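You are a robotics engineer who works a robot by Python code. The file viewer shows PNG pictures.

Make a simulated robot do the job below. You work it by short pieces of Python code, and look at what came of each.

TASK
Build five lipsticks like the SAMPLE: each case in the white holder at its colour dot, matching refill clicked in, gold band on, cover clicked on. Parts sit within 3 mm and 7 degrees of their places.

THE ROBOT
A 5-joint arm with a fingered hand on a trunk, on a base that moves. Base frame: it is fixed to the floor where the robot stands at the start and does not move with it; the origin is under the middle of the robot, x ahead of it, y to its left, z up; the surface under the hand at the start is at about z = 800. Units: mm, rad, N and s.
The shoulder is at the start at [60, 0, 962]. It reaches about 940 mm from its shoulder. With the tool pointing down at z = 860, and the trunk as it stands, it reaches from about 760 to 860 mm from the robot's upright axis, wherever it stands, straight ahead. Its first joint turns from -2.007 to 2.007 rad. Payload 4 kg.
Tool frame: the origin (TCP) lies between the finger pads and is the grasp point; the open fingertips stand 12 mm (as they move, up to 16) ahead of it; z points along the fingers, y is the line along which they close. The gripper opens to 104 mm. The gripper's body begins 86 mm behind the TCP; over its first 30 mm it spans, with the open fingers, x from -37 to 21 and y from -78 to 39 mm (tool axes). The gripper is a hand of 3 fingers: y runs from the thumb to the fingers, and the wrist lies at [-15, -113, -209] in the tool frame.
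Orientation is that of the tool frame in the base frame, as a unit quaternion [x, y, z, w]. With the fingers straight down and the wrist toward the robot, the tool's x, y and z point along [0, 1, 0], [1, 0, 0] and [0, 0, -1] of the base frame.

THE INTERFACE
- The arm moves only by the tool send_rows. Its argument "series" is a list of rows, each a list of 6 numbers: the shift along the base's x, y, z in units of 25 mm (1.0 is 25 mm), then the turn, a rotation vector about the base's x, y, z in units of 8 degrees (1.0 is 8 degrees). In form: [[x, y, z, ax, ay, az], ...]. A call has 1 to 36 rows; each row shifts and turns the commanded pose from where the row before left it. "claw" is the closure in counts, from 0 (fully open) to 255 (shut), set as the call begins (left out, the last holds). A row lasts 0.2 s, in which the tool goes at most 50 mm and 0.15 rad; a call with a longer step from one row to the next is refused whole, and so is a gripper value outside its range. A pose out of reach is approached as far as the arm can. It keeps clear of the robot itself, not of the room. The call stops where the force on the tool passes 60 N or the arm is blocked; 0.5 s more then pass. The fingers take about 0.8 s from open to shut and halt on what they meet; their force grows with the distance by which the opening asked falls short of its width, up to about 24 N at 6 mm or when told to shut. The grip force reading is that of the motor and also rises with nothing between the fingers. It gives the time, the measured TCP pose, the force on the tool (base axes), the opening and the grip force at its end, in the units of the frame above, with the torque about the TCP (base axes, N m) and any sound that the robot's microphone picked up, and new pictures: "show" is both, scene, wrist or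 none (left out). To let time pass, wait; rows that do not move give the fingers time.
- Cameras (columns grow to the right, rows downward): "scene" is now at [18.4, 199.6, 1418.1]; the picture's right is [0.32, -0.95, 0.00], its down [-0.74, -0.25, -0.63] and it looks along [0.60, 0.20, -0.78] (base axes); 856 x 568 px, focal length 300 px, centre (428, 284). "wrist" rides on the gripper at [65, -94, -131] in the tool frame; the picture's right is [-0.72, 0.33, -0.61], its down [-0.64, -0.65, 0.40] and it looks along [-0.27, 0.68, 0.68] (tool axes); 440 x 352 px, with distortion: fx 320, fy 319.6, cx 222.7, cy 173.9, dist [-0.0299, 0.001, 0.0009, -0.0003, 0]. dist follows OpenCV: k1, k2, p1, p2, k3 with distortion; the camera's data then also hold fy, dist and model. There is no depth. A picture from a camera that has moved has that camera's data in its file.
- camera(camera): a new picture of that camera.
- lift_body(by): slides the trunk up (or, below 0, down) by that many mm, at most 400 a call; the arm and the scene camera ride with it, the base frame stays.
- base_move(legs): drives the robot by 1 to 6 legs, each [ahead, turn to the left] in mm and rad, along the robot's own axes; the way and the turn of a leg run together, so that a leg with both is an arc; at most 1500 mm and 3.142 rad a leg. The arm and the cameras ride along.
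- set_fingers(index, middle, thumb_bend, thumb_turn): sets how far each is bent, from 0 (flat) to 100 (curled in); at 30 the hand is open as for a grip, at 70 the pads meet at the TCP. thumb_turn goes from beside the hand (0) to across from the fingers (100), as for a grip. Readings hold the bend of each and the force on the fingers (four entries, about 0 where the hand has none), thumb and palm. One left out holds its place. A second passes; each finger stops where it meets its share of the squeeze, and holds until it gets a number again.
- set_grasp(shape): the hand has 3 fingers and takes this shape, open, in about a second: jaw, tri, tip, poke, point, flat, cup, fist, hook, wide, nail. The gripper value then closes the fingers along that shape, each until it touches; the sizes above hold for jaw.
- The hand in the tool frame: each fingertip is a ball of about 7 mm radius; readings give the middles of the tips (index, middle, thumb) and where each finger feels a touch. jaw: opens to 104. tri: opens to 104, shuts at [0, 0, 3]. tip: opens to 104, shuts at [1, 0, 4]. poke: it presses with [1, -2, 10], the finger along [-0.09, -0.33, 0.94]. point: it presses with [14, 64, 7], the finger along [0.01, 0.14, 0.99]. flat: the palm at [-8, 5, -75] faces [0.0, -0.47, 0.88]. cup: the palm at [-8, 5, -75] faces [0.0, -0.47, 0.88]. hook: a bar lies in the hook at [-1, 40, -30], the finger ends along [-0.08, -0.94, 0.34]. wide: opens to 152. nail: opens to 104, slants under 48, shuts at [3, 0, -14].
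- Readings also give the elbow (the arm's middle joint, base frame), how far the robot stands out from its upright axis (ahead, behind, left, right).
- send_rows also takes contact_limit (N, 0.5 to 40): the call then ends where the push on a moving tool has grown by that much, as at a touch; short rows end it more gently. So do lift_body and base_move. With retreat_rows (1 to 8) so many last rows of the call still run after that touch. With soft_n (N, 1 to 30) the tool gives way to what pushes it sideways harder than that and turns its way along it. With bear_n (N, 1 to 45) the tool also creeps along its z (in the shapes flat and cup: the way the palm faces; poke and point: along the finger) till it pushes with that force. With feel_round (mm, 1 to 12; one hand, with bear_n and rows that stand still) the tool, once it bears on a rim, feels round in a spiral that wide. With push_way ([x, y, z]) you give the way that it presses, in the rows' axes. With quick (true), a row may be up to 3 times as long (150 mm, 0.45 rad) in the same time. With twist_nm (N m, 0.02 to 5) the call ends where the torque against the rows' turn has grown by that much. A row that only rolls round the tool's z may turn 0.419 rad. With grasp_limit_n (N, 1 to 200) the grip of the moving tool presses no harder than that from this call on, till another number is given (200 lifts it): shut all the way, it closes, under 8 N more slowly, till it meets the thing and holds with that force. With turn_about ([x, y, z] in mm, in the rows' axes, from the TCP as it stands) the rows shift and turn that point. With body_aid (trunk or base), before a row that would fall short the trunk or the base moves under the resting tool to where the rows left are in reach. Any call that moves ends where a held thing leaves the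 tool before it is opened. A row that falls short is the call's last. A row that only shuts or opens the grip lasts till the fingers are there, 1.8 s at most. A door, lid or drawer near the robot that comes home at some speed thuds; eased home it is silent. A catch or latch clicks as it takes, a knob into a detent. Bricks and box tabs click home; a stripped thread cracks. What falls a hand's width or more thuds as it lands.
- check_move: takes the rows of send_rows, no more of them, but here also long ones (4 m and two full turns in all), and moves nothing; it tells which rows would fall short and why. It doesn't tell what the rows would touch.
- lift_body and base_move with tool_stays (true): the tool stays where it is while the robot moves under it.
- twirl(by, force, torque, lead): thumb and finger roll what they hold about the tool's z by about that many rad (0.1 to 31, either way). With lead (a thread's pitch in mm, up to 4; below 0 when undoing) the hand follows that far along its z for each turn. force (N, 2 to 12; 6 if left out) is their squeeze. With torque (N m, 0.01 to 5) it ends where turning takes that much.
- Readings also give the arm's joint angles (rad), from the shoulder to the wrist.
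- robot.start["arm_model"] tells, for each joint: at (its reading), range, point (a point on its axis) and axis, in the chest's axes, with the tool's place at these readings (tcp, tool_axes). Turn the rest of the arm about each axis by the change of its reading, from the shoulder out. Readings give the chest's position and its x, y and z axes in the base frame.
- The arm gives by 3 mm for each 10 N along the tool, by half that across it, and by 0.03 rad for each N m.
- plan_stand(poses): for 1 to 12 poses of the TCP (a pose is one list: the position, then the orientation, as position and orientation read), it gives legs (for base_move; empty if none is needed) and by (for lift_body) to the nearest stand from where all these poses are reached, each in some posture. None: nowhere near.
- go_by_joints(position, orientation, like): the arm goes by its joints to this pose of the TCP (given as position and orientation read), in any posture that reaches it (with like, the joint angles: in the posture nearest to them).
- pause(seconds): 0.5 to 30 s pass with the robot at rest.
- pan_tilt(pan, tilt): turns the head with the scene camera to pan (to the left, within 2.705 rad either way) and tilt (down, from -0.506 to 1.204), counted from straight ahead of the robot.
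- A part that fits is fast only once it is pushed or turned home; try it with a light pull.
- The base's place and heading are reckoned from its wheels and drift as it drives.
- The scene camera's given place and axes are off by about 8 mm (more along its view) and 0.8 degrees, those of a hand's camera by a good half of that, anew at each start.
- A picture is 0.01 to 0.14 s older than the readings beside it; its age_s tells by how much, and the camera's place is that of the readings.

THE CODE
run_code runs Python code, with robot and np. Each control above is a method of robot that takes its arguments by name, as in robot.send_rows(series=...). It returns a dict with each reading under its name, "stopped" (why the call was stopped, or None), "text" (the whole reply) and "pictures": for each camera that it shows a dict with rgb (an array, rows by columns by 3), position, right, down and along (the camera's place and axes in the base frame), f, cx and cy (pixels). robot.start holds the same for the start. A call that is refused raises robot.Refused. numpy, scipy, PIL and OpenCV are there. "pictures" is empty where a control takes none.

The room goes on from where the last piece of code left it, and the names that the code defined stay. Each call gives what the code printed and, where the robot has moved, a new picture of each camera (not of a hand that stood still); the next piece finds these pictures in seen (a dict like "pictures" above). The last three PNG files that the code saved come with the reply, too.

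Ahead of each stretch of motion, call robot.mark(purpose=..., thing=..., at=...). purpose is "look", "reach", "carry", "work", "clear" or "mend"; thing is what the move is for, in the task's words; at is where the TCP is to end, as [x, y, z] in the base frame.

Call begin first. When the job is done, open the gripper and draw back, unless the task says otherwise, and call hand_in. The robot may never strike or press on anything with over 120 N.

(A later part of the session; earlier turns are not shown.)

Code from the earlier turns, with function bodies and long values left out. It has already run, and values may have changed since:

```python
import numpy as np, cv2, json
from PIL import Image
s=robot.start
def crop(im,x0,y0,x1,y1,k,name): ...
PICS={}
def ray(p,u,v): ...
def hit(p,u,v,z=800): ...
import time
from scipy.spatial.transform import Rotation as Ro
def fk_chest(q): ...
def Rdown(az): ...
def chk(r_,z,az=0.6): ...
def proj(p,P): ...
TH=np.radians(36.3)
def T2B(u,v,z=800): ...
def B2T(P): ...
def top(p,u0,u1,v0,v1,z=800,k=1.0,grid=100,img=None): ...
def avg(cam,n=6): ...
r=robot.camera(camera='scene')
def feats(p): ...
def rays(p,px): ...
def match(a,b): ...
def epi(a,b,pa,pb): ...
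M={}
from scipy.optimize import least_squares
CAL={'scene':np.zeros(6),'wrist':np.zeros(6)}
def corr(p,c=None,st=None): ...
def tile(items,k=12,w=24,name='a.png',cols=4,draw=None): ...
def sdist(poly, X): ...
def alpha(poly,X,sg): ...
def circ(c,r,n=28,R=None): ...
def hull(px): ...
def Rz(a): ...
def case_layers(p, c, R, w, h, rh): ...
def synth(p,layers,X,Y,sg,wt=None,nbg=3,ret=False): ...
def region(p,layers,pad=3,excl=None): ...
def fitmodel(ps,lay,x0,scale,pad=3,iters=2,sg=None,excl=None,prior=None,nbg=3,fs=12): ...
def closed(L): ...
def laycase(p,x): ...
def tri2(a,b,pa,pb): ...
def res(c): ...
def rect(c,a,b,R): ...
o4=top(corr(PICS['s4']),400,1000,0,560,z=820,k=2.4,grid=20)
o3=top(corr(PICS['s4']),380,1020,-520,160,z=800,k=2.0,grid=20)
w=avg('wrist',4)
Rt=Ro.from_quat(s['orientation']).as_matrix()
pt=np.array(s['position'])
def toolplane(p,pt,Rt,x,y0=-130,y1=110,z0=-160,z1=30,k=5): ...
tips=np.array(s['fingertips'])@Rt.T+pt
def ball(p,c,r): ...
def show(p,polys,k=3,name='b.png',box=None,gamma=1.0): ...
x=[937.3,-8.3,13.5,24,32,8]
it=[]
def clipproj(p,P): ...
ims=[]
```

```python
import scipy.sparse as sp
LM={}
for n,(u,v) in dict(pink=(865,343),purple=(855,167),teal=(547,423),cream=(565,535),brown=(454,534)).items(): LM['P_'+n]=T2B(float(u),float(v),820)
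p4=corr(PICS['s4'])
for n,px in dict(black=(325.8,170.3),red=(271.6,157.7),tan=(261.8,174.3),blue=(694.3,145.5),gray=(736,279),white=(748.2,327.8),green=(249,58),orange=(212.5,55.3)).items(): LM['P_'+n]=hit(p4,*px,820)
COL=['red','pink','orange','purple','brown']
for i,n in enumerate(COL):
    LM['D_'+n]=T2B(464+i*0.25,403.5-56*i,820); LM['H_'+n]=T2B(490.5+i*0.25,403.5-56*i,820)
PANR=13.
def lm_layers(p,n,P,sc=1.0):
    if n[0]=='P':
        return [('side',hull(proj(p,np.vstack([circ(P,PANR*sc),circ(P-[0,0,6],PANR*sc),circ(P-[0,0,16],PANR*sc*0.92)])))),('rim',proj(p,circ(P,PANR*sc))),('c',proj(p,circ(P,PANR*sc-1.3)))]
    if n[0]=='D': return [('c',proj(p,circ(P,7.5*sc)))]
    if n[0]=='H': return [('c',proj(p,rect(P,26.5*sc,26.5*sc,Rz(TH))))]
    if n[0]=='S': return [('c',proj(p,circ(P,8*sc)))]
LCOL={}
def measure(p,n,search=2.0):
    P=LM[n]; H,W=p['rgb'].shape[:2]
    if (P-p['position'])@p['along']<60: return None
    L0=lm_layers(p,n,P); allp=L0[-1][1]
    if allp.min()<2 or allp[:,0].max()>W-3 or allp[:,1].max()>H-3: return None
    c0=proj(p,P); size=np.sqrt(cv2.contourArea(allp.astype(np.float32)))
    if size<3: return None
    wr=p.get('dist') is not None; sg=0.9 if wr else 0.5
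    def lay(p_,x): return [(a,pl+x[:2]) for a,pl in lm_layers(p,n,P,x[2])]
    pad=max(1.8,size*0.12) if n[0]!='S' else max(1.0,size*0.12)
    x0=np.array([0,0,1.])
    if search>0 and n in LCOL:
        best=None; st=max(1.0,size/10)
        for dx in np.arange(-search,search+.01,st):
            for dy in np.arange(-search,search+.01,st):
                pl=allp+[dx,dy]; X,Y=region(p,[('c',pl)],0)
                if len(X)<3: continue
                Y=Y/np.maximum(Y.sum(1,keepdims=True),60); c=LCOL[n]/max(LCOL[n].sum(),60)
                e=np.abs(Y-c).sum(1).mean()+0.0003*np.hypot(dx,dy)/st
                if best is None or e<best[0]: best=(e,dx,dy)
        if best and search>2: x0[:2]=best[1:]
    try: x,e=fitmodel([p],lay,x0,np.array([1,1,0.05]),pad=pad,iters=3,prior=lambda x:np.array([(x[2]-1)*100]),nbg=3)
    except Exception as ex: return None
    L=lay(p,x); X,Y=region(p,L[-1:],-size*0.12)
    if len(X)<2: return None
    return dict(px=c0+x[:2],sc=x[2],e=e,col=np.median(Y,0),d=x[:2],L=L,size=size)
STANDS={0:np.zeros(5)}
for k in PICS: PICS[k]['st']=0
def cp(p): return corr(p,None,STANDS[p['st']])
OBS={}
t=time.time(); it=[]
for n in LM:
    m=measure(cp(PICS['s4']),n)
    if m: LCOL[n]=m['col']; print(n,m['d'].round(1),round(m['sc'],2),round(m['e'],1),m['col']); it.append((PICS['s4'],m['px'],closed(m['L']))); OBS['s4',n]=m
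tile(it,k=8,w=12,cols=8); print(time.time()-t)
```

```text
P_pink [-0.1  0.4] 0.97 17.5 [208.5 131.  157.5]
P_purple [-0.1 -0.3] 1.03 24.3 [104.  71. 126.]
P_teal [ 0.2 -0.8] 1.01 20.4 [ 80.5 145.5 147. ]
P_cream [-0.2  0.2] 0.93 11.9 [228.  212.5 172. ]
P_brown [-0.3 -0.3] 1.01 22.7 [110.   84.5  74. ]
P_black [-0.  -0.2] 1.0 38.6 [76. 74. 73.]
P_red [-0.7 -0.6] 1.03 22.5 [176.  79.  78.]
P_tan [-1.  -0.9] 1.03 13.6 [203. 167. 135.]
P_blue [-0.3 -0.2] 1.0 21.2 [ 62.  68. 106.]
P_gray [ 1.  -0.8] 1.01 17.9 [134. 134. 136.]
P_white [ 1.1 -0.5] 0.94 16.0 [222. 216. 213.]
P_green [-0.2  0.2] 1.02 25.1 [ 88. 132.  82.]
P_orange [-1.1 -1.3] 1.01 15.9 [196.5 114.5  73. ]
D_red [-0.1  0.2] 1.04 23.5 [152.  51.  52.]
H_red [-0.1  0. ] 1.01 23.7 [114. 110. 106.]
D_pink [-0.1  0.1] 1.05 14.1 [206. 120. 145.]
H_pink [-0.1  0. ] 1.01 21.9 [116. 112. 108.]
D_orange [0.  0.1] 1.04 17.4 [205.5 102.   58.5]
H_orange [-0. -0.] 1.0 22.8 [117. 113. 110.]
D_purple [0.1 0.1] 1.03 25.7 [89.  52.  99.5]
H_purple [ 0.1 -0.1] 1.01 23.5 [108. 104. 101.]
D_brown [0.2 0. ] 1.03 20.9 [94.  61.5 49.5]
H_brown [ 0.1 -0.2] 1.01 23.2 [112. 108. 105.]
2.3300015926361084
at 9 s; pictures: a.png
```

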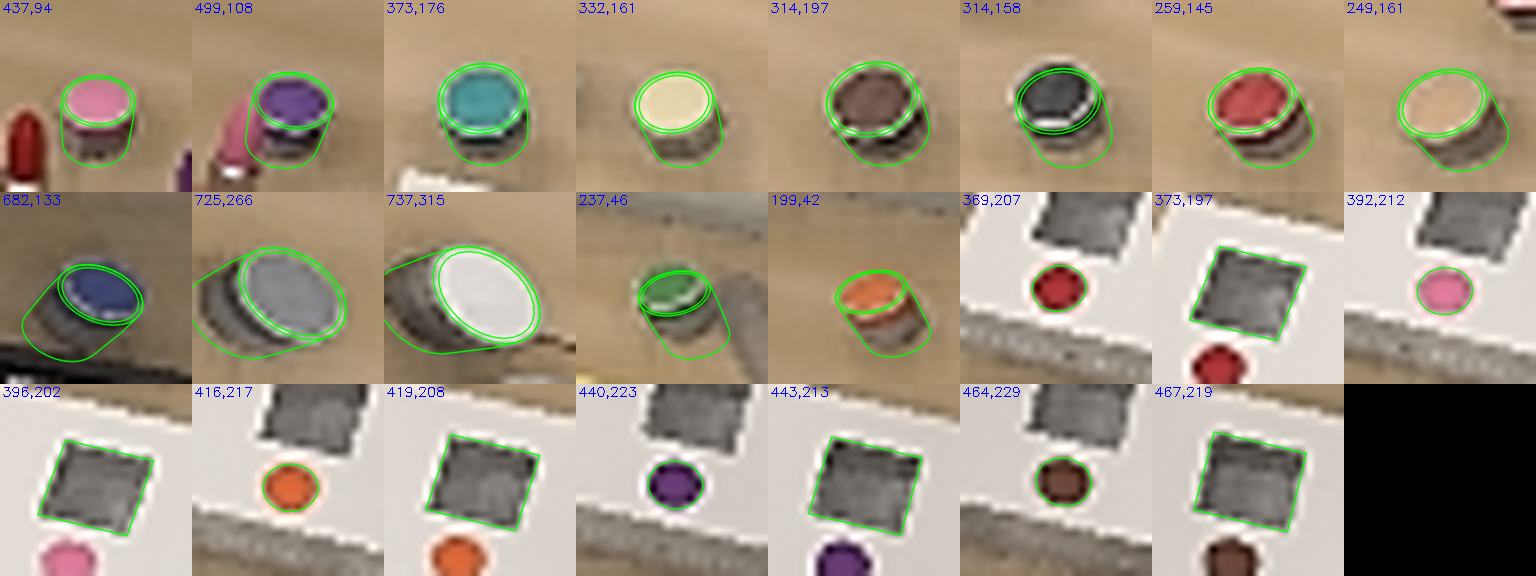

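```python
def lm_layers(p,n,P,sc=1.0):
    if n[0]=='P':
        return [('side',hull(proj(p,np.vstack([circ(P,PANR*sc),circ(P-[0,0,12],PANR*sc*0.97)])))),('side2',hull(proj(p,np.vstack([circ(P,PANR*sc),circ(P-[0,0,5],PANR*sc)])))),('rim',proj(p,circ(P,PANR*sc))),('c',proj(p,circ(P,PANR*sc-1.5)))]
    if n[0]=='D': return [('c',proj(p,circ(P,7.7*sc)))]
    if n[0]=='H': return [('c',proj(p,rect(P,26.5*sc,26.5*sc,Rz(TH))))]
    if n[0]=='S': return [('c',proj(p,circ(P,8*sc)))]
def measure(p,n,search=2.0):
    P=LM[n]; H,W=p['rgb'].shape[:2]
    if (P-p['position'])@p['along']<60: return None
    L0=lm_layers(p,n,P); allp=L0[-1][1]
    if allp.min()<2 or allp[:,0].max()>W-3 or allp[:,1].max()>H-3: return None
    c0=proj(p,P); size=np.sqrt(cv2.contourArea(allp.astype(np.float32)))
    if size<3: return None
    wr=p.get('dist') is not None; sg=0.9 if wr else 0.5
    def lay(p_,x): return [(a,pl+x[:2]) for a,pl in lm_layers(p,n,P,x[2])]
    pad=max(1.8,size*0.12) if n[0]!='S' else max(1.0,size*0.12)
    x0=np.array([0,0,1.])
    def grid(c,rad,st,sg_):
        X,Y=region(p,[(a,pl+c) for a,pl in L0],pad+rad)
        if len(X)>2500: i=np.random.RandomState(0).choice(len(X),2500,replace=False); X,Y=X[i],Y[i]
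        best=None
        for dx in np.arange(-rad,rad+.01,st):
            for dy in np.arange(-rad,rad+.01,st):
                e=np.abs(synth(p,[(a,pl+c+[dx,dy]) for a,pl in L0],X,Y,sg_)).mean()
                if best is None or e<best[0]: best=(e,c+[dx,dy])
        return best[1]
    if search>2 and n in LCOL:
        best=None; st=max(1.0,size/10,search/12); X0,_=region(p,[('c',allp)],0); X0=X0.astype(int)
        c=LCOL[n]/(LCOL[n].sum()+60)
        for dx in np.round(np.arange(-search,search+.01,st)).astype(int):
            for dy in np.round(np.arange(-search,search+.01,st)).astype(int):
                Y=p['rgb'][np.clip(X0[:,1]+dy,0,H-1),np.clip(X0[:,0]+dx,0,W-1)].astype(float)
                e=np.abs(Y/(Y.sum(1,keepdims=True)+60)-c).sum(1).mean()+0.0003*np.hypot(dx,dy)/st
                if best is None or e<best[0]: best=(e,dx,dy)
        x0[:2]=best[1:]
    try:
        rad=max(1.5,size*0.1); x0[:2]=grid(x0[:2].copy(),rad,rad/3,sg)
        x,e=fitmodel([p],lay,x0,np.array([1,1,0.05]),pad=pad,iters=2,prior=lambda x:np.array([(x[2]-1)*100]),nbg=3)
    except Exception as ex: return None
    L=lay(p,x); X,Y=region(p,L[-1:],-size*0.12)
    if len(X)<2: return None
    return dict(px=c0+x[:2],sc=x[2],e=e,col=np.median(Y,0),d=x[:2],L=L,size=size)
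def colerr(a,b):
    return np.abs(a/(a.sum()+30)-b/(b.sum()+30)).sum()+0.15*abs(np.log((a.sum()+60)/(b.sum()+60)))
GONE=set()
def measure_all(k,search=2.0,verbose=False,names=None):
    p=cp(PICS[k]); it=[]; out=[]
    for n in (names or LM):
        if n in GONE or n[0] not in 'PDHS': continue
        OBS.pop((k,n),None)
        m=measure(p,n,search)
        if m is None: continue
        ce=colerr(m['col'],LCOL[n]) if n in LCOL else 0
        ok=ce<0.2 and abs(m['sc']-1)<0.13 and np.abs(m['d']).max()<search+2.5
        if ok: OBS[k,n]=m; it.append((PICS[k],m['px'],closed(m['L'][-2:]))); out.append(n)
        if verbose: print(k,n,m['d'].round(1),round(m['sc'],2),round(m['e'],1),round(ce,2),ok)
    return it
FIXP={}   # extra observations of points fixed in the tool frame: (pic,name)->(world point,px,sigma)
ZPRI=[]   # (landmark,z,sigma)
STPRI={}
def BA(verbose=True,fixcal=False):
    obs=[(k,n,m) for (k,n),m in OBS.items()]
    names=sorted({n for _,n,_ in obs}); ni={n:i for i,n in enumerate(names)}
    sts=sorted(x for x in STANDS if x!=0); si={x:i for i,x in enumerate(sts)}
    x0=np.concatenate([CAL['scene'],CAL['wrist']]+[STANDS[x][:3] for x in sts]+[LM[n] for n in names])
    o_l=12+3*len(sts)
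    pk=sorted({k for k,_,_ in obs}|{k for ab in M for k in ab}|{k for k,_ in FIXP})
    byp={k:([ni[n] for kk,n,_ in obs if kk==k],np.array([m['px'] for kk,n,m in obs if kk==k]).reshape(-1,2),np.array([m.get('sg',(0.3 if n[0]=='P' else 0.15)*(1.5 if PICS[k].get('dist') is not None else 1)) for kk,n,m in obs if kk==k])) for k in pk}
    iP=[ni[n] for n in names if n[0]=='P']; iH=[ni[n] for n in names if n[0] in 'DH']; iS=[ni[n] for n in names if n[0]=='S']
    def cams(x):
        P={}
        for k in pk:
            p=PICS[k]; st=STANDS[p['st']].copy()
            if p['st'] in si: st[:3]=x[12+3*si[p['st']]:15+3*si[p['st']]]
            P[k]=corr(p,x[6:12] if p.get('dist') is not None else x[:6],st)
        return P
    def f(x,P=None,lmonly=False):
        if P is None: P=cams(x)
        L=x[o_l:].reshape(-1,3); r=[]
        for k in pk:
            ii,px,sg=byp[k]
            if len(ii): r.append(((proj(P[k],L[ii])-px)/sg[:,None]).ravel())
        for ii in (iP,iH):
            if ii: r.append((L[ii,2]-L[ii,2].mean())/0.2)
        for n,z,sg in ZPRI:
            if n in ni: r.append([(L[ni[n],2]-z)/sg])
        r.append((x[o_l:]-x0[o_l:])/30)
        if lmonly: return np.concatenate(r)
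        for (a,b),(pa,pb) in M.items(): r.append(epi(P[a],P[b],pa,pb)/0.6)
        for (k,n),(W_,px,sg) in FIXP.items():
            p=PICS[k]; r.append((proj(corr(p,x[6:12] if p.get('dist') is not None else x[:6]),W_)-px)/sg)
        r+= [x[:3]/7,x[3:6]/0.7,x[6:9]/4,x[9:12]/0.45,x[12:o_l]/np.tile([60,60,6],len(sts))]
        if fixcal: r.append((x[:12]-x0[:12])*300)
        return np.concatenate(r)
    def jac(x):
        P=cams(x); f0=f(x,P); J=np.zeros((len(f0),len(x))); g0=f(x,P,True)
        for i in range(len(x)):
            d=x.copy(); d[i]+=1e-3
            if i<o_l: J[:,i]=(f(d)-f0)/1e-3
            else: J[:len(g0),i]=(f(d,P,True)-g0)/1e-3
        return J
    x=x0.copy()
    for itn in range(8):
        r=f(x); J=jac(x); w=1/(1+(r/(2.0 if itn>1 else 20))**2)
        Hs=J.T@(J*w[:,None]); dx=-np.linalg.solve(Hs,J.T@(w*r)); x+=dx
        if itn>2 and abs(dx).max()<0.02: break
    sd=np.sqrt(np.diag(np.linalg.inv(Hs)))
    CAL['scene']=x[:6].copy(); CAL['wrist']=x[6:12].copy()
    for s_ in sts: STANDS[s_][:3]=x[12+3*si[s_]:15+3*si[s_]]
    for n in names: LM[n]=x[o_l+3*ni[n]:o_l+3*ni[n]+3].copy()
    if verbose:
        print('scene',x[:6].round(2),'sd',sd[:6].round(2)); print('wrist',x[6:12].round(2),'sd',sd[6:12].round(2))
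        for s_ in sts[-3:]: print('stand',s_,STANDS[s_][:3].round(2),sd[12+3*si[s_]:15+3*si[s_]].round(2))
        P=cams(x)
        print({k:(len(byp[k][0]),round(float(np.median(np.linalg.norm(proj(P[k],x[o_l:].reshape(-1,3)[byp[k][0]])-byp[k][1],axis=1))),2)) for k in pk if len(byp[k][0])})
        print('z pans',np.mean([LM[n][2] for n in names if n[0]=='P']).round(2),'z holder',np.mean([LM[n][2] for n in names if n[0] in 'DH']).round(2))
OBS.clear()
for n in LM:
    if n[0]=='P': LM[n]=hit(cp(PICS['s4']),*measure(cp(PICS['s4']),n)['px'],814)
it=[]
for k in ['s0','s1','s2','s3','s4']: it+=measure_all(k,3)
it+=measure_all('w0',14,True)
BA()
tile(it,k=4,w=12,cols=16)
```

```text
w0 P_purple [-5.5 -2.2] 1.04 9.7 0.01 True
w0 P_blue [12.1  4.2] 0.47 3.7 0.3 False
scene [-0.25  0.69 -9.22  0.9  -0.26 -0.32] sd [0.07 0.24 0.6  0.01 0.01 0.02]
wrist [ 2.94  0.48  1.75 -0.1   0.28  0.08] sd [3.2  2.89 3.71 0.38 0.4  0.42]
{'s0': (20, 0.1), 's1': (21, 0.12), 's2': (5, 0.23), 's3': (18, 0.1), 's4': (23, 0.1), 'w0': (1, 0.04)}
z pans 814.75 z holder 825.82
at 9 s; pictures: a.png
```

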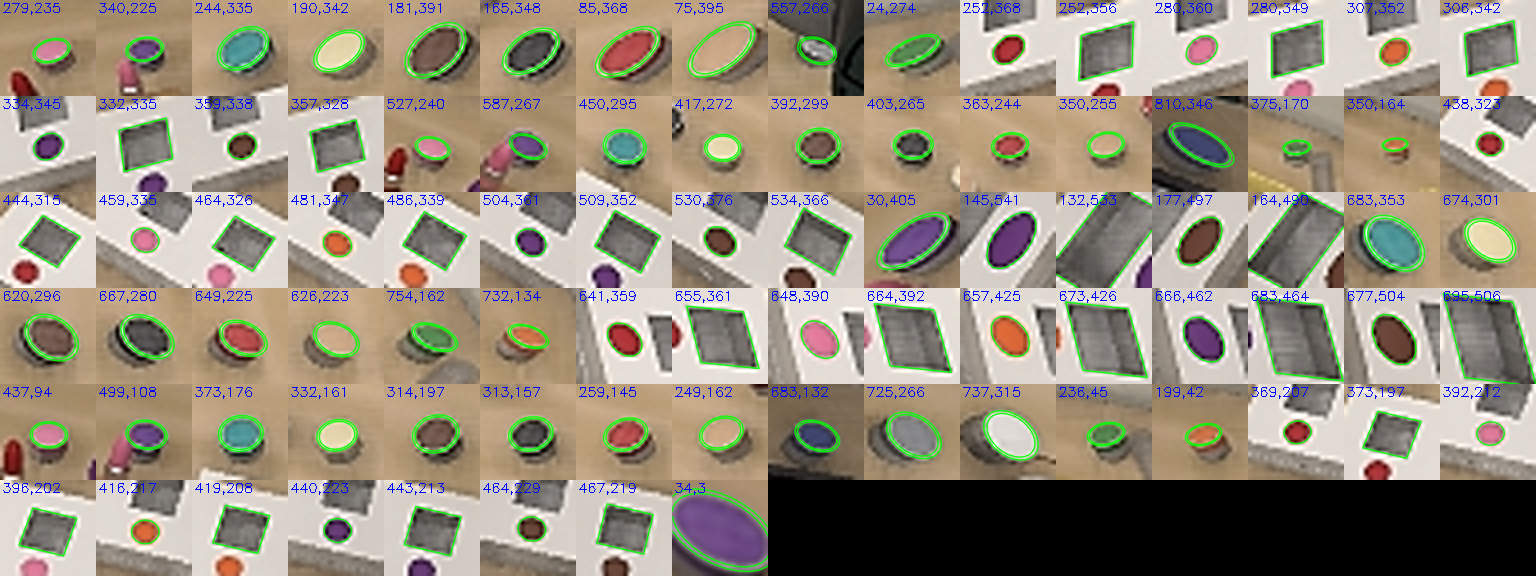

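```python
OBS.pop(('s0','P_gray'),None)
CASE={'red':[937.3,-8.3,13.5],'purple':[639.5,328,-12.7],'brown':[560.2,848.4,-30.5],'pink':[585,1023.3,-10.5],'orange':[524,1233,-37.5]}
for n,c in CASE.items():
    LM['S_'+n]=T2B(c[0],c[1],832.)
    m=measure(cp(PICS['s4']),'S_'+n); LCOL['S_'+n]=m['col']
SN=['S_'+n for n in CASE]
for k in ['s0','s1','s2','s3','s4']: measure_all(k,2,names=SN)
measure_all('w0',4,True,names=SN)
FIXP['w0','idx']=(tips[0],np.array([690,484])/3-0.33,3.0)
FIXP['w0','mid']=(tips[1],np.array([738,530])/3-0.33,3.0)
FIXP['s0','idx']=(tips[0],np.array([378+257/5-0.4,153+305/5-0.4]),0.8)
FIXP['s0','th']=(tips[2],np.array([378+336/5-0.4,153+454/5-0.4]),0.8)
FIXP['s4','th']=(tips[2],np.array([569+(827-600)/5-0.4,68+(1104-600)/5-0.4]),0.8)
BA()
for n in LM: print(n,B2T(LM[n]).round(1))
it=[]
for k,n in [('s2','brown'),('s3','brown'),('s3','orange'),('s4','orange')]:
    p=cp(PICS[k]); P=LM['H_'+n]
    it.append((p,proj(p,P),closed([(0,proj(p,rect(P-[0,0,d],26.5,26.5,Rz(TH)))) for d in [18]])))
for k in ['s0','s1','s2','s4']:
    p=cp(PICS[k]); it.append((p,proj(p,T2B(560.,97.,860))))
tile(it,k=8,w=24,cols=4)
```

```text
w0 S_red [-3.  -1.5] 1.01 4.0 0.04 True
scene [-0.21  0.65 -9.03  0.9  -0.27 -0.33] sd [0.07 0.21 0.48 0.01 0.01 0.01]
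wrist [ 5.67  2.71 -1.41  0.    0.36 -0.04] sd [2.02 1.89 3.07 0.31 0.3  0.22]
{'s0': (21, 0.08), 's1': (25, 0.12), 's2': (5, 0.2), 's3': (22, 0.1), 's4': (28, 0.11), 'w0': (2, 0.04)}
z pans 813.14 z holder 824.65
P_pink [872.9 345.  813.1]
P_purple [865.5 167.  813.1]
P_teal [555.6 426.3 813.1]
P_cream [571.  539.9 813.1]
P_brown [459.5 539.4 813.1]
P_black [571.3 590.1 813.1]
P_red [570.3 740.2 813.1]
P_tan [513.8 739.5 813.1]
P_blue [ 906.5 -310.5  813.1]
P_gray [ 529.6 -376.7  813.1]
P_white [ 422.2 -389.2  813.1]
P_green [917.3 993.7 813.1]
P_orange [ 900.1 1110.6  813.1]
D_red [461.7 402.2 824.7]
H_red [488.4 402.5 824.7]
D_pink [462.2 346.5 824.6]
H_pink [488.8 346.6 824.6]
D_orange [462.5 290.6 824.7]
H_orange [489.2 290.8 824.7]
D_purple [462.8 234.7 824.6]
H_purple [489.6 234.9 824.6]
D_brown [463.3 178.9 824.6]
H_brown [490.1 179.2 824.6]
S_red [928.4  -5.8 838.7]
S_purple [635.5 327.1 837.2]
S_brown [562.  850.8 830.3]
S_pink [ 589.3 1029.7  828.1]
S_orange [ 531.3 1250.3  822.9]
at 9 s; pictures: a.png
```

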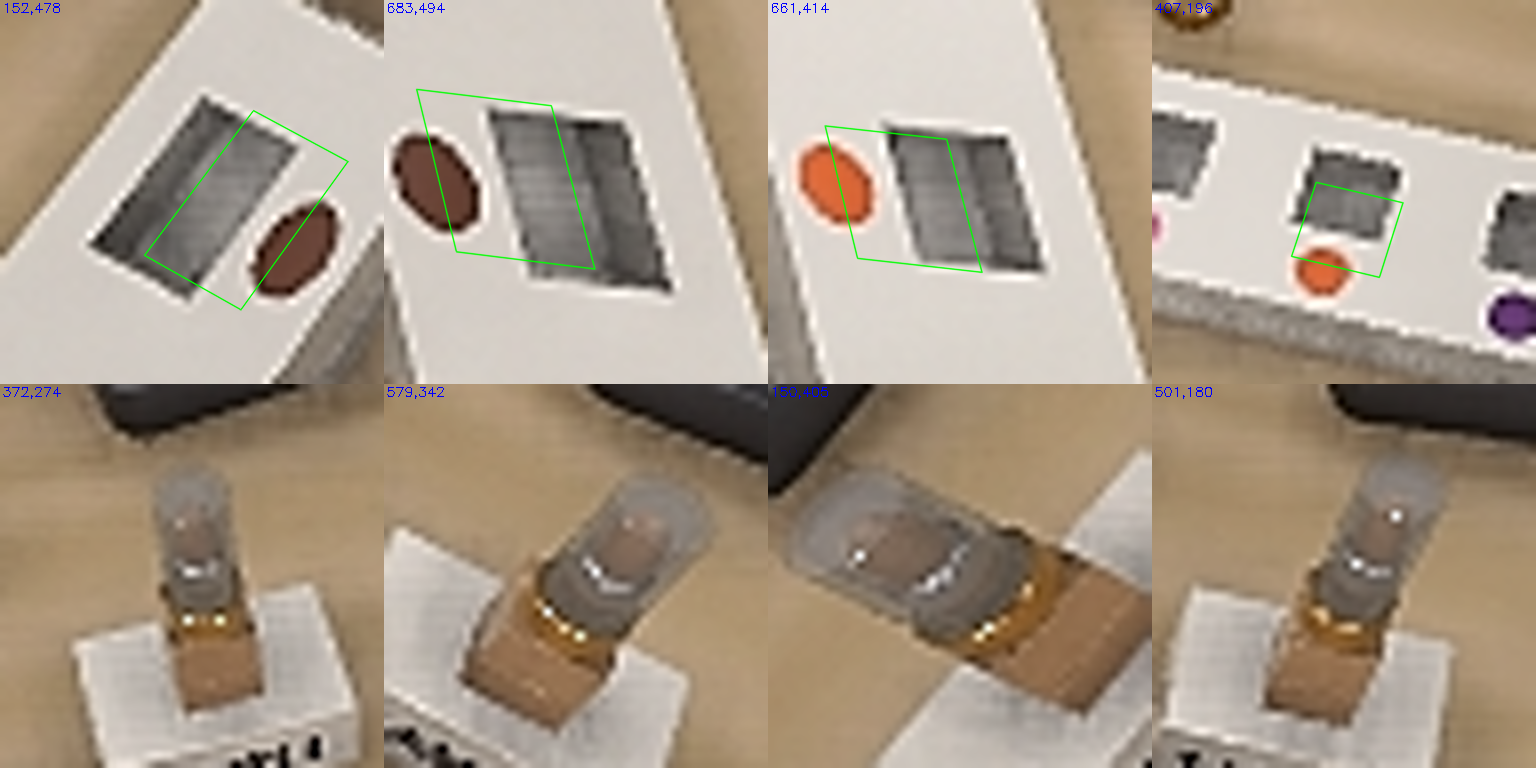

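```python
A0=np.array([np.hypot(0.4965,0.3402),0,-0.7986]); A0/=np.linalg.norm(A0)
R0=np.array([[0,1,0],[1,0,0],[0,0,-1.]]).T
WR=np.array([-15,-113,-209.])
def Rarm(pitch,roll): # pitch>0: fingers point forward
    return Ro.from_rotvec([0,-pitch,0]).as_matrix()@Ro.from_rotvec(A0*roll).as_matrix()@R0
def psi2pr(psi,tilt=0):
    def f(x):
        y=Rarm(*x)[:,1]; return [np.arctan2(y[1],y[0])-psi,np.arcsin(y[2])-tilt]
    return least_squares(f,[0,-psi],xtol=1e-12).x
LAST={'r':r}; LOG=[]; ST=0
def upd(r):
    if 'position' in r: LAST['r']=r
    return r
def shoulder(r=None):
    r=r or LAST['r']; return np.array(r['chest position'])+60*np.array(r['chest axes'][0])
def Rfull(P,pitch,roll,sh=None):
    sh=shoulder() if sh is None else sh
    Ra=Rarm(pitch,roll); lat=-(Ra@WR)[1]; d=np.asarray(P)[:2]-sh[:2]
    A=np.arctan2(d[1],d[0])-np.arcsin(lat/np.hypot(*d))
    return Rz(A)@Ra,A
def Rcur(r=None): return Ro.from_quat((r or LAST['r'])['orientation']).as_matrix()
def Pcur(r=None): return np.array((r or LAST['r'])['position'],float)
def prcur():
    R=Rcur(); P=Pcur()
    return least_squares(lambda x:Ro.from_matrix(Rfull(P,*x)[0].T@R).as_rotvec(),[0,0]).x
def W2R(P,st=None):  # world -> reckoned frame
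    s_=STANDS[ST if st is None else st]; c0=np.array([*s_[3:5],0]); return (np.asarray(P,float)-c0-[s_[0],s_[1],0])@Rz(np.radians(s_[2]))+c0
def R2W(P,st=None):
    s_=STANDS[ST if st is None else st]; c0=np.array([*s_[3:5],0]); return (np.asarray(P,float)-c0)@Rz(np.radians(s_[2])).T+c0+[s_[0],s_[1],0]
def RW(R,st=None): return Rz(np.radians(STANDS[ST if st is None else st][2]))@R
def Tw(u,v,z): return W2R(T2B(float(u),float(v),float(z)))
def baseT():
    r=LAST['r']; c=B2T(R2W(r['chest position'])); x=RW(np.array(r['chest axes']).T)[:,0]
    return np.array([c[0],c[1],np.degrees(np.arctan2(x[1],x[0])-TH)])
def brief(r,extra=()):
    P=Pcur(r)
    print('t',r['clock'],'stop',r['stopped'],'T',B2T(R2W(P)).round(1),'F',r['ft_force'],'w',r['gripper_width'],'g',r['finger_force'],*[f'{k}: {r.get(k)}' for k in extra])
    known=['clock','position','orientation','ft_force','moment','gripper_width','finger_force','shape','bend','finger forces','fingertips','joint angles','elbow','trunk travel','robot x','stands out','chest','head pan']
    for l in r['text'].split('\n'):
        if not any(l.startswith(k) for k in known): print('   >',l)
def snap(k,cam,n=2):
    p=avg(cam,n); p['st']=ST; p['rd']={a:b for a,b in LAST['r'].items() if a not in('pictures','text')}; PICS[k]=p; return p
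def wrap(a): return (a+180)%360-180
def legs_to(u,v,h=None,rev=False):
    b=baseT(); d=np.array([u,v])-b[:2]; L=np.hypot(*d); a=np.degrees(np.arctan2(d[1],d[0]))
    if rev: a+=180; L=-L
    legs=[[0,np.radians(wrap(a-b[2]))],[L,0]]
    if h is not None: legs.append([0,np.radians(wrap(h-a))])
    return [[float(x),float(y)] for x,y in legs if abs(x)>1 or abs(y)>0.005]
def drive(legs,**kw):
    global ST
    old=STANDS[ST].copy(); r=upd(robot.base_move(legs=legs,**kw))
    c=np.array(r['chest position']); cw=R2W(c)
    ST=max(STANDS)+1; STANDS[ST]=np.array([*(cw-c)[:2],old[2],c[0],c[1]])
    brief(r,['robot x, y, heading','stands out']); print('base',baseT().round(1)); return r
def tcp_after(legs):
    r=LAST['r']; c=np.array(r['chest position']); ax=np.array(r['chest axes']); loc=ax@(Pcur()-c); h=np.arctan2(ax[0,1],ax[0,0])
    for d,a in legs:
        k=d*np.sinc(a/2/np.pi); c=c+k*np.array([np.cos(h+a/2),np.sin(h+a/2),0]); h+=a
    return [float(x) for x in c+Rz(h)@loc]
upd(robot.pause(seconds=0.5)) if 'chest position' not in LAST['r'] else None
print(baseT(),np.degrees(psi2pr(np.radians(15))))
lg=legs_to(115,35,-33); print(lg,B2T(tcp_after(lg)))
robot.mark(purpose='reach',thing='red case',at=tcp_after(lg))
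r=drive(lg)
print(r['text'])
```

```text
[  0.80592828  -0.59201318 -36.3       ] [  1.53903648 -18.91061111]
[[0.0, 0.9356922054409574], [119.6121959400411, 0.0], [0.0, -0.8780963401251444]] [786.76285015  32.77417912 954.0728    ]
t 15.3 stop None T [787.1  39.  954.1] F [-0.1, 0.4, 0.1] w 103.8 g 0.0 robot x, y, heading: [66.9, 94.8, 0.07] stands out: [639.0, 286.0, 414.0, 326.0]
base [113.8  35.9 -32.6]
clock: 15.3
position: [611.2, 497.4, 954.1]
orientation: [0.437, 0.899, 0.0, 0.001]
ft_force: [-0.1, 0.4, 0.1]
moment: [0.0, -0.01, -0.02]
gripper_width: 103.8
finger_force: 0.0
shape: jaw
bend: [30.0, 30.0, 30.0, 97.0]
finger forces: [0.1, 0.0, 0.0, 0.0, 0.0, 0.0]
fingertips: [[6.2, 58.2, 3.1], [-10.8, 59.0, 3.7], [0.6, -59.3, 2.0]]
joint angles: [-0.602, 0.4, 0.0, 1.55, 0.0, 0.545, 0.002]
elbow: [264.6, 204.6, 1261.6]
trunk travel left (down, up): [-475.0, 515.0]
robot x, y, heading: [66.9, 94.8, 0.07]
stands out: [639.0, 286.0, 414.0, 326.0]
chest position: [70.5, 96.3, 962.3]
chest axes: [[0.998, 0.0639, 0.0], [-0.0639, 0.998, -0.0002], [0.0, 0.0002, 1.0]]
head pan, tilt: [0.899, 1.199]
at 15 s; pictures: scene, wrist
```

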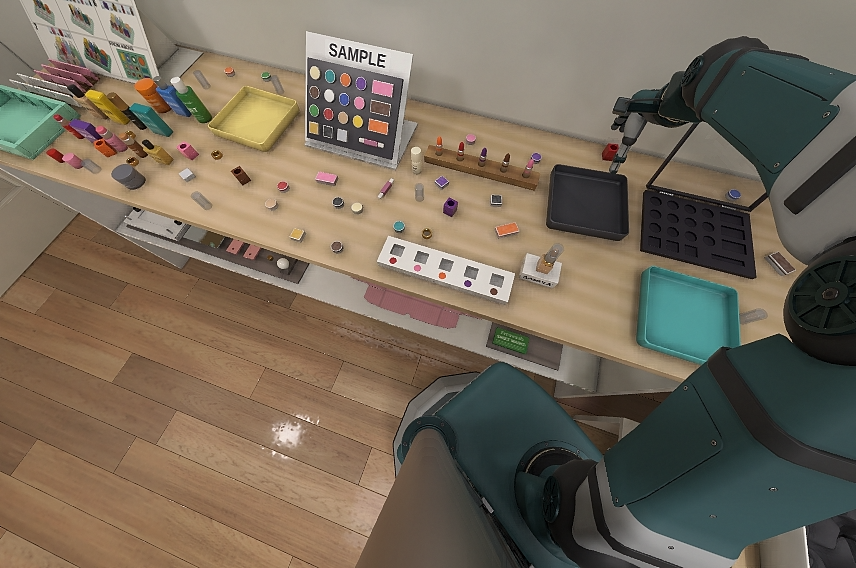

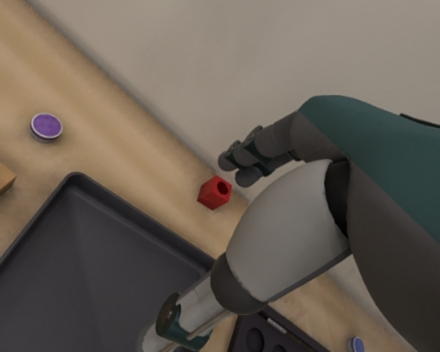

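```python
snap('s5','scene'); snap('w1','wrist')
it=measure_all('s5',6); it+=measure_all('w1',10,True)
ZPRI[:]=[('S_'+n,832,1.0) for n in CASE]
BA()
for n in LM:
    if n[0] in 'SH': print(n,B2T(LM[n]).round(1))
print(baseT())
for n in CASE:
  for k in ['s4','s5']+(['w0','w1'] if n=='red' else []):
    p=cp(PICS[k]); c=B2T(LM['S_'+n])
    x,e=fitmodel([p],laycase,[c[0],c[1],CASE[n][2],24,32,8],np.array([1,1,3,1,1,.5]),iters=3,pad=2.5)
    print(n,k,x.round(1),round(e,1))
p=cp(PICS['w1'])
show(p,[pl for _,pl in laycase(p,[*B2T(LM['S_red'])[:2],13.5,24,32,8])]+[proj(p,T2B(np.array([u,u]),np.array([-100,200.]))) for u in [977.,987]],name='a.png',gamma=0.8)
```

```text
w1 P_purple [-0.4  0.2] 1.03 9.5 0.02 True
w1 S_red [-0.7 -2.8] 0.99 4.4 0.06 True
scene [-0.15  0.73 -8.79  0.91 -0.27 -0.33] sd [0.06 0.18 0.21 0.01 0.01 0.01]
wrist [ 4.35  2.45 -4.03 -0.28  0.66  0.14] sd [1.53 1.36 1.34 0.2  0.23 0.12]
stand 1 [ 0.45  2.07 -0.14] [0.23 0.16 0.02]
{'s0': (21, 0.1), 's1': (25, 0.13), 's2': (5, 0.23), 's3': (22, 0.12), 's4': (28, 0.11), 's5': (25, 0.07), 'w0': (2, 0.07), 'w1': (2, 0.08)}
z pans 811.99 z holder 822.92
H_red [489.5 403.1 822.9]
H_pink [489.9 347.  822.9]
H_orange [490.4 291.2 822.9]
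H_purple [490.7 235.1 822.9]
H_brown [491.2 179.3 822.9]
S_red [937.6  -8.2 832. ]
S_purple [639.4 328.1 833. ]
S_brown [560.7 848.8 831.7]
S_pink [ 585.9 1024.3  831.8]
S_orange [ 524.8 1234.6  831.4]
[115.42284466  37.27591731 -32.77481169]
red s4 [938.5  -8.3  12.9  24.8  31.3   8.5] 14.3
red s5 [938.8  -8.7  10.9  25.7  30.7   8.5] 21.2
red w0 [939.1  -8.4  13.1  25.6  30.7   8.1] 8.6
red w1 [938.5  -8.6  11.7  25.   31.    8.1] 7.3
purple s4 [640.5 328.6 -12.5  25.2  31.4   7.9] 15.9
purple s5 [640.2 328.3 -12.7  24.9  31.9   7.9] 16.1
brown s4 [561.3 848.9 -32.   25.1  31.1   7.8] 17.6
brown s5 [560.5 849.2 -30.6  24.4  31.3   8.1] 16.0
pink s4 [ 585.8 1023.7  -11.4   24.7   31.9    8.2] 14.1
pink s5 [ 585.6 1024.1  -10.6   25.3   31.8    8. ] 15.8
orange s4 [ 524.3 1232.8  -36.4   24.1   32.     8.5] 23.2
orange s5 [ 524.1 1233.3  -34.4   23.5   31.8    8. ] 21.9
at 15 s; pictures: a.png
```

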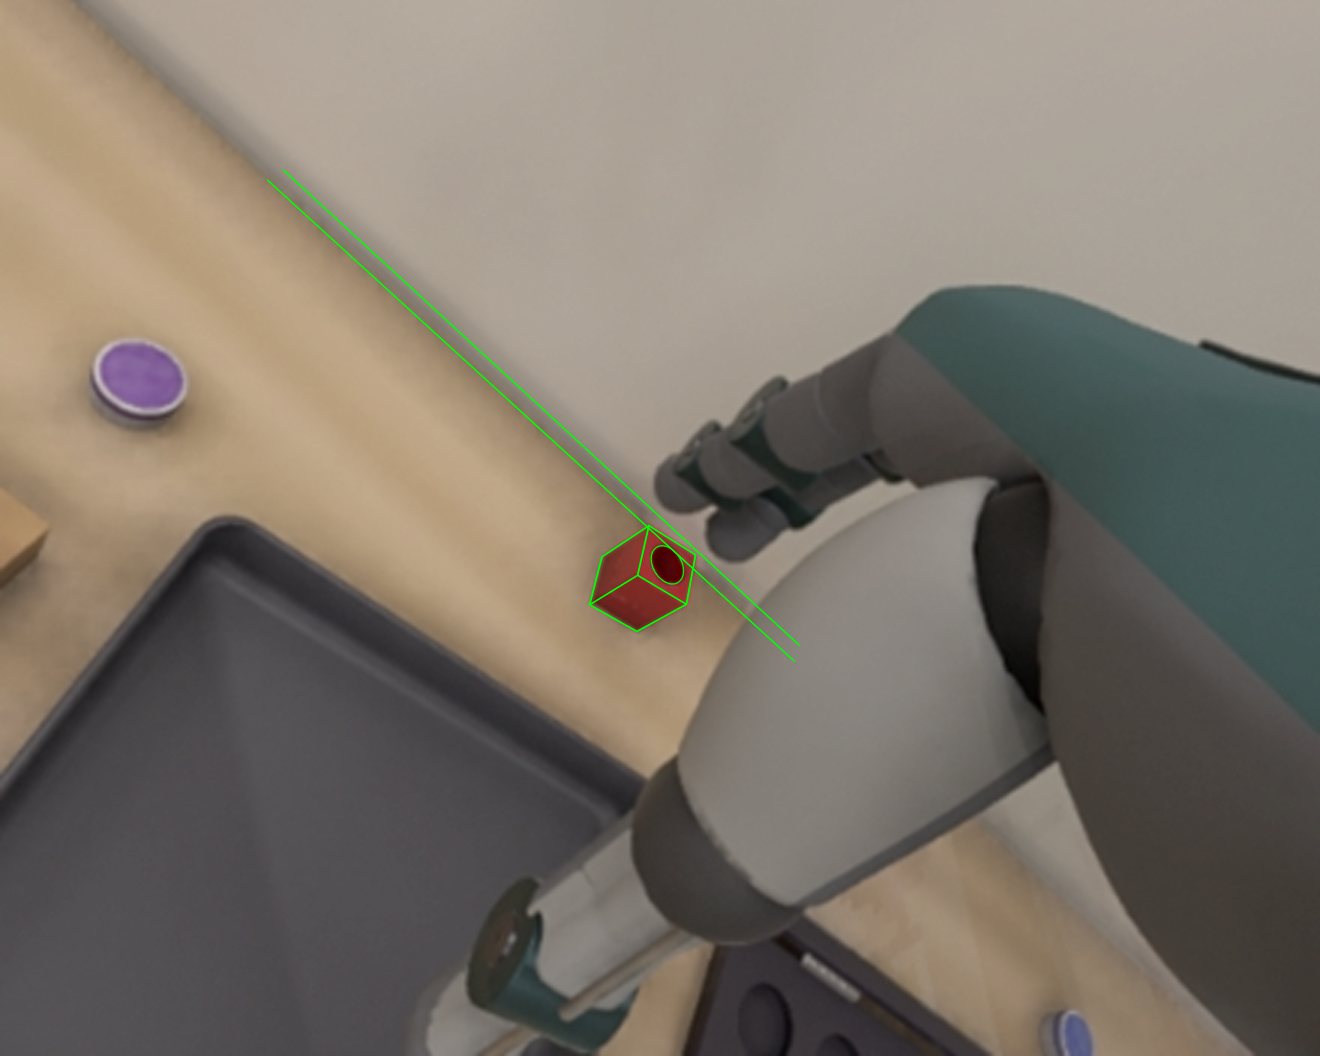

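```python
def claw(w): return int(round(np.clip(255*(1-w/104.),0,255)))
def smooth(pts,rad):
    pts=[np.array(p,float) for p in pts]; out=[pts[0]]
    for i in range(1,len(pts)-1):
        a,b,c=pts[i-1:i+2]; la=np.linalg.norm((b-a)[:3])+1e-9; lc=np.linalg.norm((c-b)[:3])+1e-9
        r_=rad[i-1] if np.ndim(rad) else rad
        p0=b+(a-b)*min(r_/la,0.5); p1=b+(c-b)*min(r_/lc,0.5)
        for t in np.linspace(0,1,9): out.append((1-t)**2*p0+2*t*(1-t)*b+t*t*p1)
    out.append(pts[-1]); return np.array(out)
def plan(wps,vmax=40,v0=8,v1=6,acc=10,rad=30,cyl=False,tail=0):
    """wps: list of (P_reckoned,(pitch,roll))"""
    sh=shoulder(); P0=Pcur(); pr0=prcur()
    pts=[[*P0,*pr0]]
    for P,pr in wps: pts.append([*P,*(pts[-1][3:] if pr is None else pr)])
    pts=np.array(pts,float)
    if cyl:
        d=pts[:,:2]-sh[:2]; pts[:,0]=np.hypot(*d.T); pts[:,1]=np.unwrap(np.arctan2(d[:,1],d[:,0]))*600
    c=smooth(pts,rad); dn=[c[0]]
    for a,b in zip(c[:-1],c[1:]):
        n=max(1,int(np.linalg.norm((b-a)*[1,1,1,300,300])/4))
        dn+=[a+(b-a)*(j+1)/n for j in range(n)]
    c=np.array(dn)
    if cyl: c[:,0],c[:,1]=sh[0]+c[:,0]*np.cos(c[:,1]/600),sh[1]+c[:,0]*np.sin(c[:,1]/600)
    Rs=[Rfull(x[:3],x[3],x[4],sh)[0] for x in c]
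    ds=[max(np.linalg.norm(c[i+1,:3]-c[i,:3]),Ro.from_matrix(Rs[i+1]@Rs[i].T).magnitude()*330)+1e-9 for i in range(len(c)-1)]
    S=np.concatenate([[0],np.cumsum(ds)]); L=S[-1]
    for n in range(1,200):
        i=np.arange(n); v=np.minimum(np.minimum(v0+acc*i,v1+acc*(n-1-i)),vmax)
        if v.sum()>=L: break
    ss=np.cumsum(v)*L/v.sum(); rows=[]; Pp=P0; Rp=Rcur()
    for s_ in ss:
        x=np.array([np.interp(s_,S,c[:,j]) for j in range(5)]); R=Rfull(x[:3],x[3],x[4],sh)[0]
        rows.append([*((x[:3]-Pp)/25),*(np.degrees(Ro.from_matrix(R@Rp.T).as_rotvec())/8)]); Pp=x[:3]; Rp=R
    rows+=[[0]*6]*tail
    return [[float(a) for a in r_] for r_ in rows]
def go(wps,w=None,cl=None,check=True,quiet=False,send={},**kw):
    rows=plan(wps,**kw)
    assert len(rows)<=36,len(rows)
    if check:
        c=robot.check_move(series=rows)
        if 'every row is in reach' not in c['text']: raise RuntimeError(c['text'])
    a=dict(series=rows,**send)
    if w is not None: a['claw']=claw(w)
    if cl is not None: a['claw']=cl
    r=upd(robot.send_rows(**a))
    if not quiet:
        brief(r); e=Ro.from_matrix(Rcur()@Rfull(wps[-1][0],*prcur())[0].T).as_rotvec()
        print('   rows',len(rows),'pos err',(Pcur()-wps[-1][0]).round(1),'pr',np.degrees(prcur()).round(2),'yaw',yawT().round(2))
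    return r
def yawT(R=None):
    y=RW(Rcur() if R is None else R)[:,1]; return np.degrees(np.arctan2(y[1],y[0])-TH)
def pr_for(P,yaw,tilt=0):
    psi=0.
    for i in range(5):
        pr=psi2pr(psi,np.radians(tilt)); R,A=Rfull(P,*pr); psi+=np.radians(wrap(yaw-yawT(R)))
    return pr
def mark(purpose,thing,P): robot.mark(purpose=purpose,thing=thing,at=[float(x) for x in P])
G=Tw(938,-8.3,830); pr=pr_for(G,12.5); print(np.degrees(pr),Rfull(G,*pr)[0].round(2))
P1=Tw(895,-2,880)
mark('reach','red case',P1)
r=go([(P1,pr)],w=38)
print(r['text'])
```

```text
[  1.28474936 -17.31386826] [[-0.74  0.66  0.14]
 [ 0.65  0.75 -0.12]
 [-0.18 -0.   -0.98]]
t 17.7 stop None T [894.7  -3.2 878.6] F [0.2, -0.3, -0.9] w 36.4 g 0.1
   > joints allow a turn about the tool's z of: [0.0, 0.0]
   rows 7 pos err [ 0.5 -1.1 -1.4] pr [  1.18 -17.15] yaw 12.64
clock: 17.7
position: [721.5, 526.6, 878.6]
orientation: [0.348, 0.933, -0.033, 0.086]
ft_force: [0.2, -0.3, -0.9]
moment: [0.01, 0.03, -0.04]
gripper_width: 36.4
finger_force: 0.1
shape: jaw
bend: [56.0, 56.0, 55.0, 100.0]
finger forces: [0.0, 0.1, 0.1, 0.1, 0.0, 0.0]
fingertips: [[5.9, 25.8, 3.5], [-10.7, 25.4, 4.2], [0.4, -26.3, 2.8]]
joint angles: [-0.555, 0.787, 0.0, 1.136, 0.0, 0.552, -0.298]
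elbow: [350.8, 256.0, 1174.2]
joints allow a turn about the tool's z of: [0.0, 0.0]
trunk travel left (down, up): [-475.0, 515.0]
robot x, y, heading: [66.8, 94.8, 0.07]
stands out: [730.0, 286.0, 440.0, 326.0]
chest position: [70.6, 96.2, 962.3]
chest axes: [[0.9979, 0.0648, -0.0001], [-0.0648, 0.9979, -0.0001], [0.0001, 0.0001, 1.0]]
head pan, tilt: [0.899, 1.199]
at 18 s; pictures: scene, wrist
```

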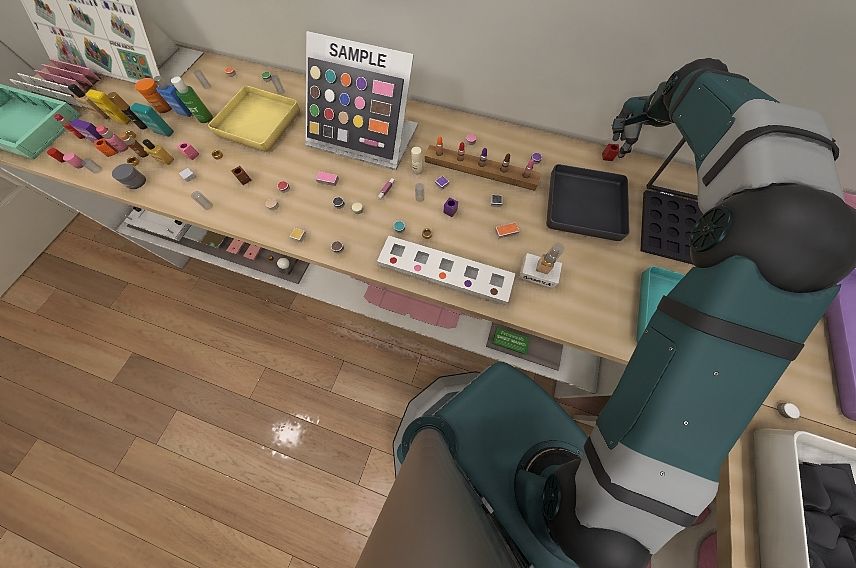

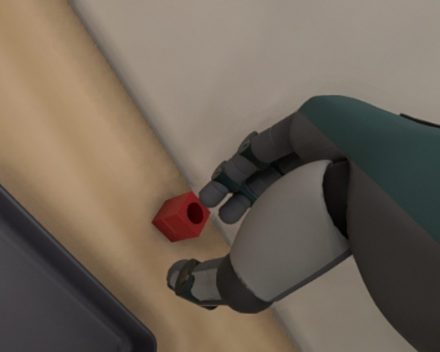

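```python
snap('w2','wrist'); snap('s6','scene')
measure_all('w2',6,True)
rd=LAST['r']; ax=np.array(rd['chest axes']); loc=ax@(Pcur()-np.array(rd['chest position'])); print('tcp in robot axes',loc,'tool axes in robot axes\n',(ax@Rcur()).round(2))
def tipsR(rd): return np.array(rd['fingertips'])@Rcur(rd).T+Pcur(rd)
p=corr(PICS['w2']); tp=tipsR(rd)
show(p,[ball(p,t,7) for t in tp]+[pl for _,pl in laycase(cp(p:=PICS['w2']),[*B2T(LM['S_red'])[:2],12.5,24,32,8])],k=6,box=(130,80,350,330),name='a.png',gamma=0.6)
p=corr(PICS['s6']); show(p,[ball(p,t,7) for t in tp],k=10,box=(590,70,700,180),name='b.png',gamma=0.6)
Image.fromarray(toolplane(corr(PICS['w2']),Pcur(),Rcur(),13)).save('c.png')
```

```text
Traceback (most recent call last):
  File "code22", line 7
SyntaxError: assignment expression cannot be used in a comprehension iterable expression
at 18 s; pictures: none, as the robot has not moved
```

```python
snap('w2','wrist'); snap('s6','scene')
measure_all('w2',6,True)
rd=LAST['r']; ax=np.array(rd['chest axes']); loc=ax@(Pcur()-np.array(rd['chest position'])); print('tcp in robot axes',loc,'tool axes in robot axes\n',(ax@Rcur()).round(2))
def tipsR(rd): return np.array(rd['fingertips'])@Rcur(rd).T+Pcur(rd)
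p=corr(PICS['w2']); tp=tipsR(rd); q=cp(PICS['w2'])
show(p,[ball(p,t,7) for t in tp]+[pl for _,pl in laycase(q,[*B2T(LM['S_red'])[:2],12.5,24,32,8])],k=6,box=(130,80,350,330),name='a.png',gamma=0.6)
p=corr(PICS['s6']); show(p,[ball(p,t,7) for t in tp],k=10,box=(590,70,700,180),name='b.png',gamma=0.6)
Image.fromarray(toolplane(corr(PICS['w2']),Pcur(),Rcur(),13)).save('c.png')
```

```text
w2 S_red [0.3 1.8] 1.03 3.9 0.1 True
tcp in robot axes [677.4314  387.32621 -83.59187] tool axes in robot axes
 [[-0.7   0.7   0.13]
 [ 0.69  0.71 -0.13]
 [-0.18 -0.   -0.98]]
at 18 s; pictures: a.png, b.png, c.png
```

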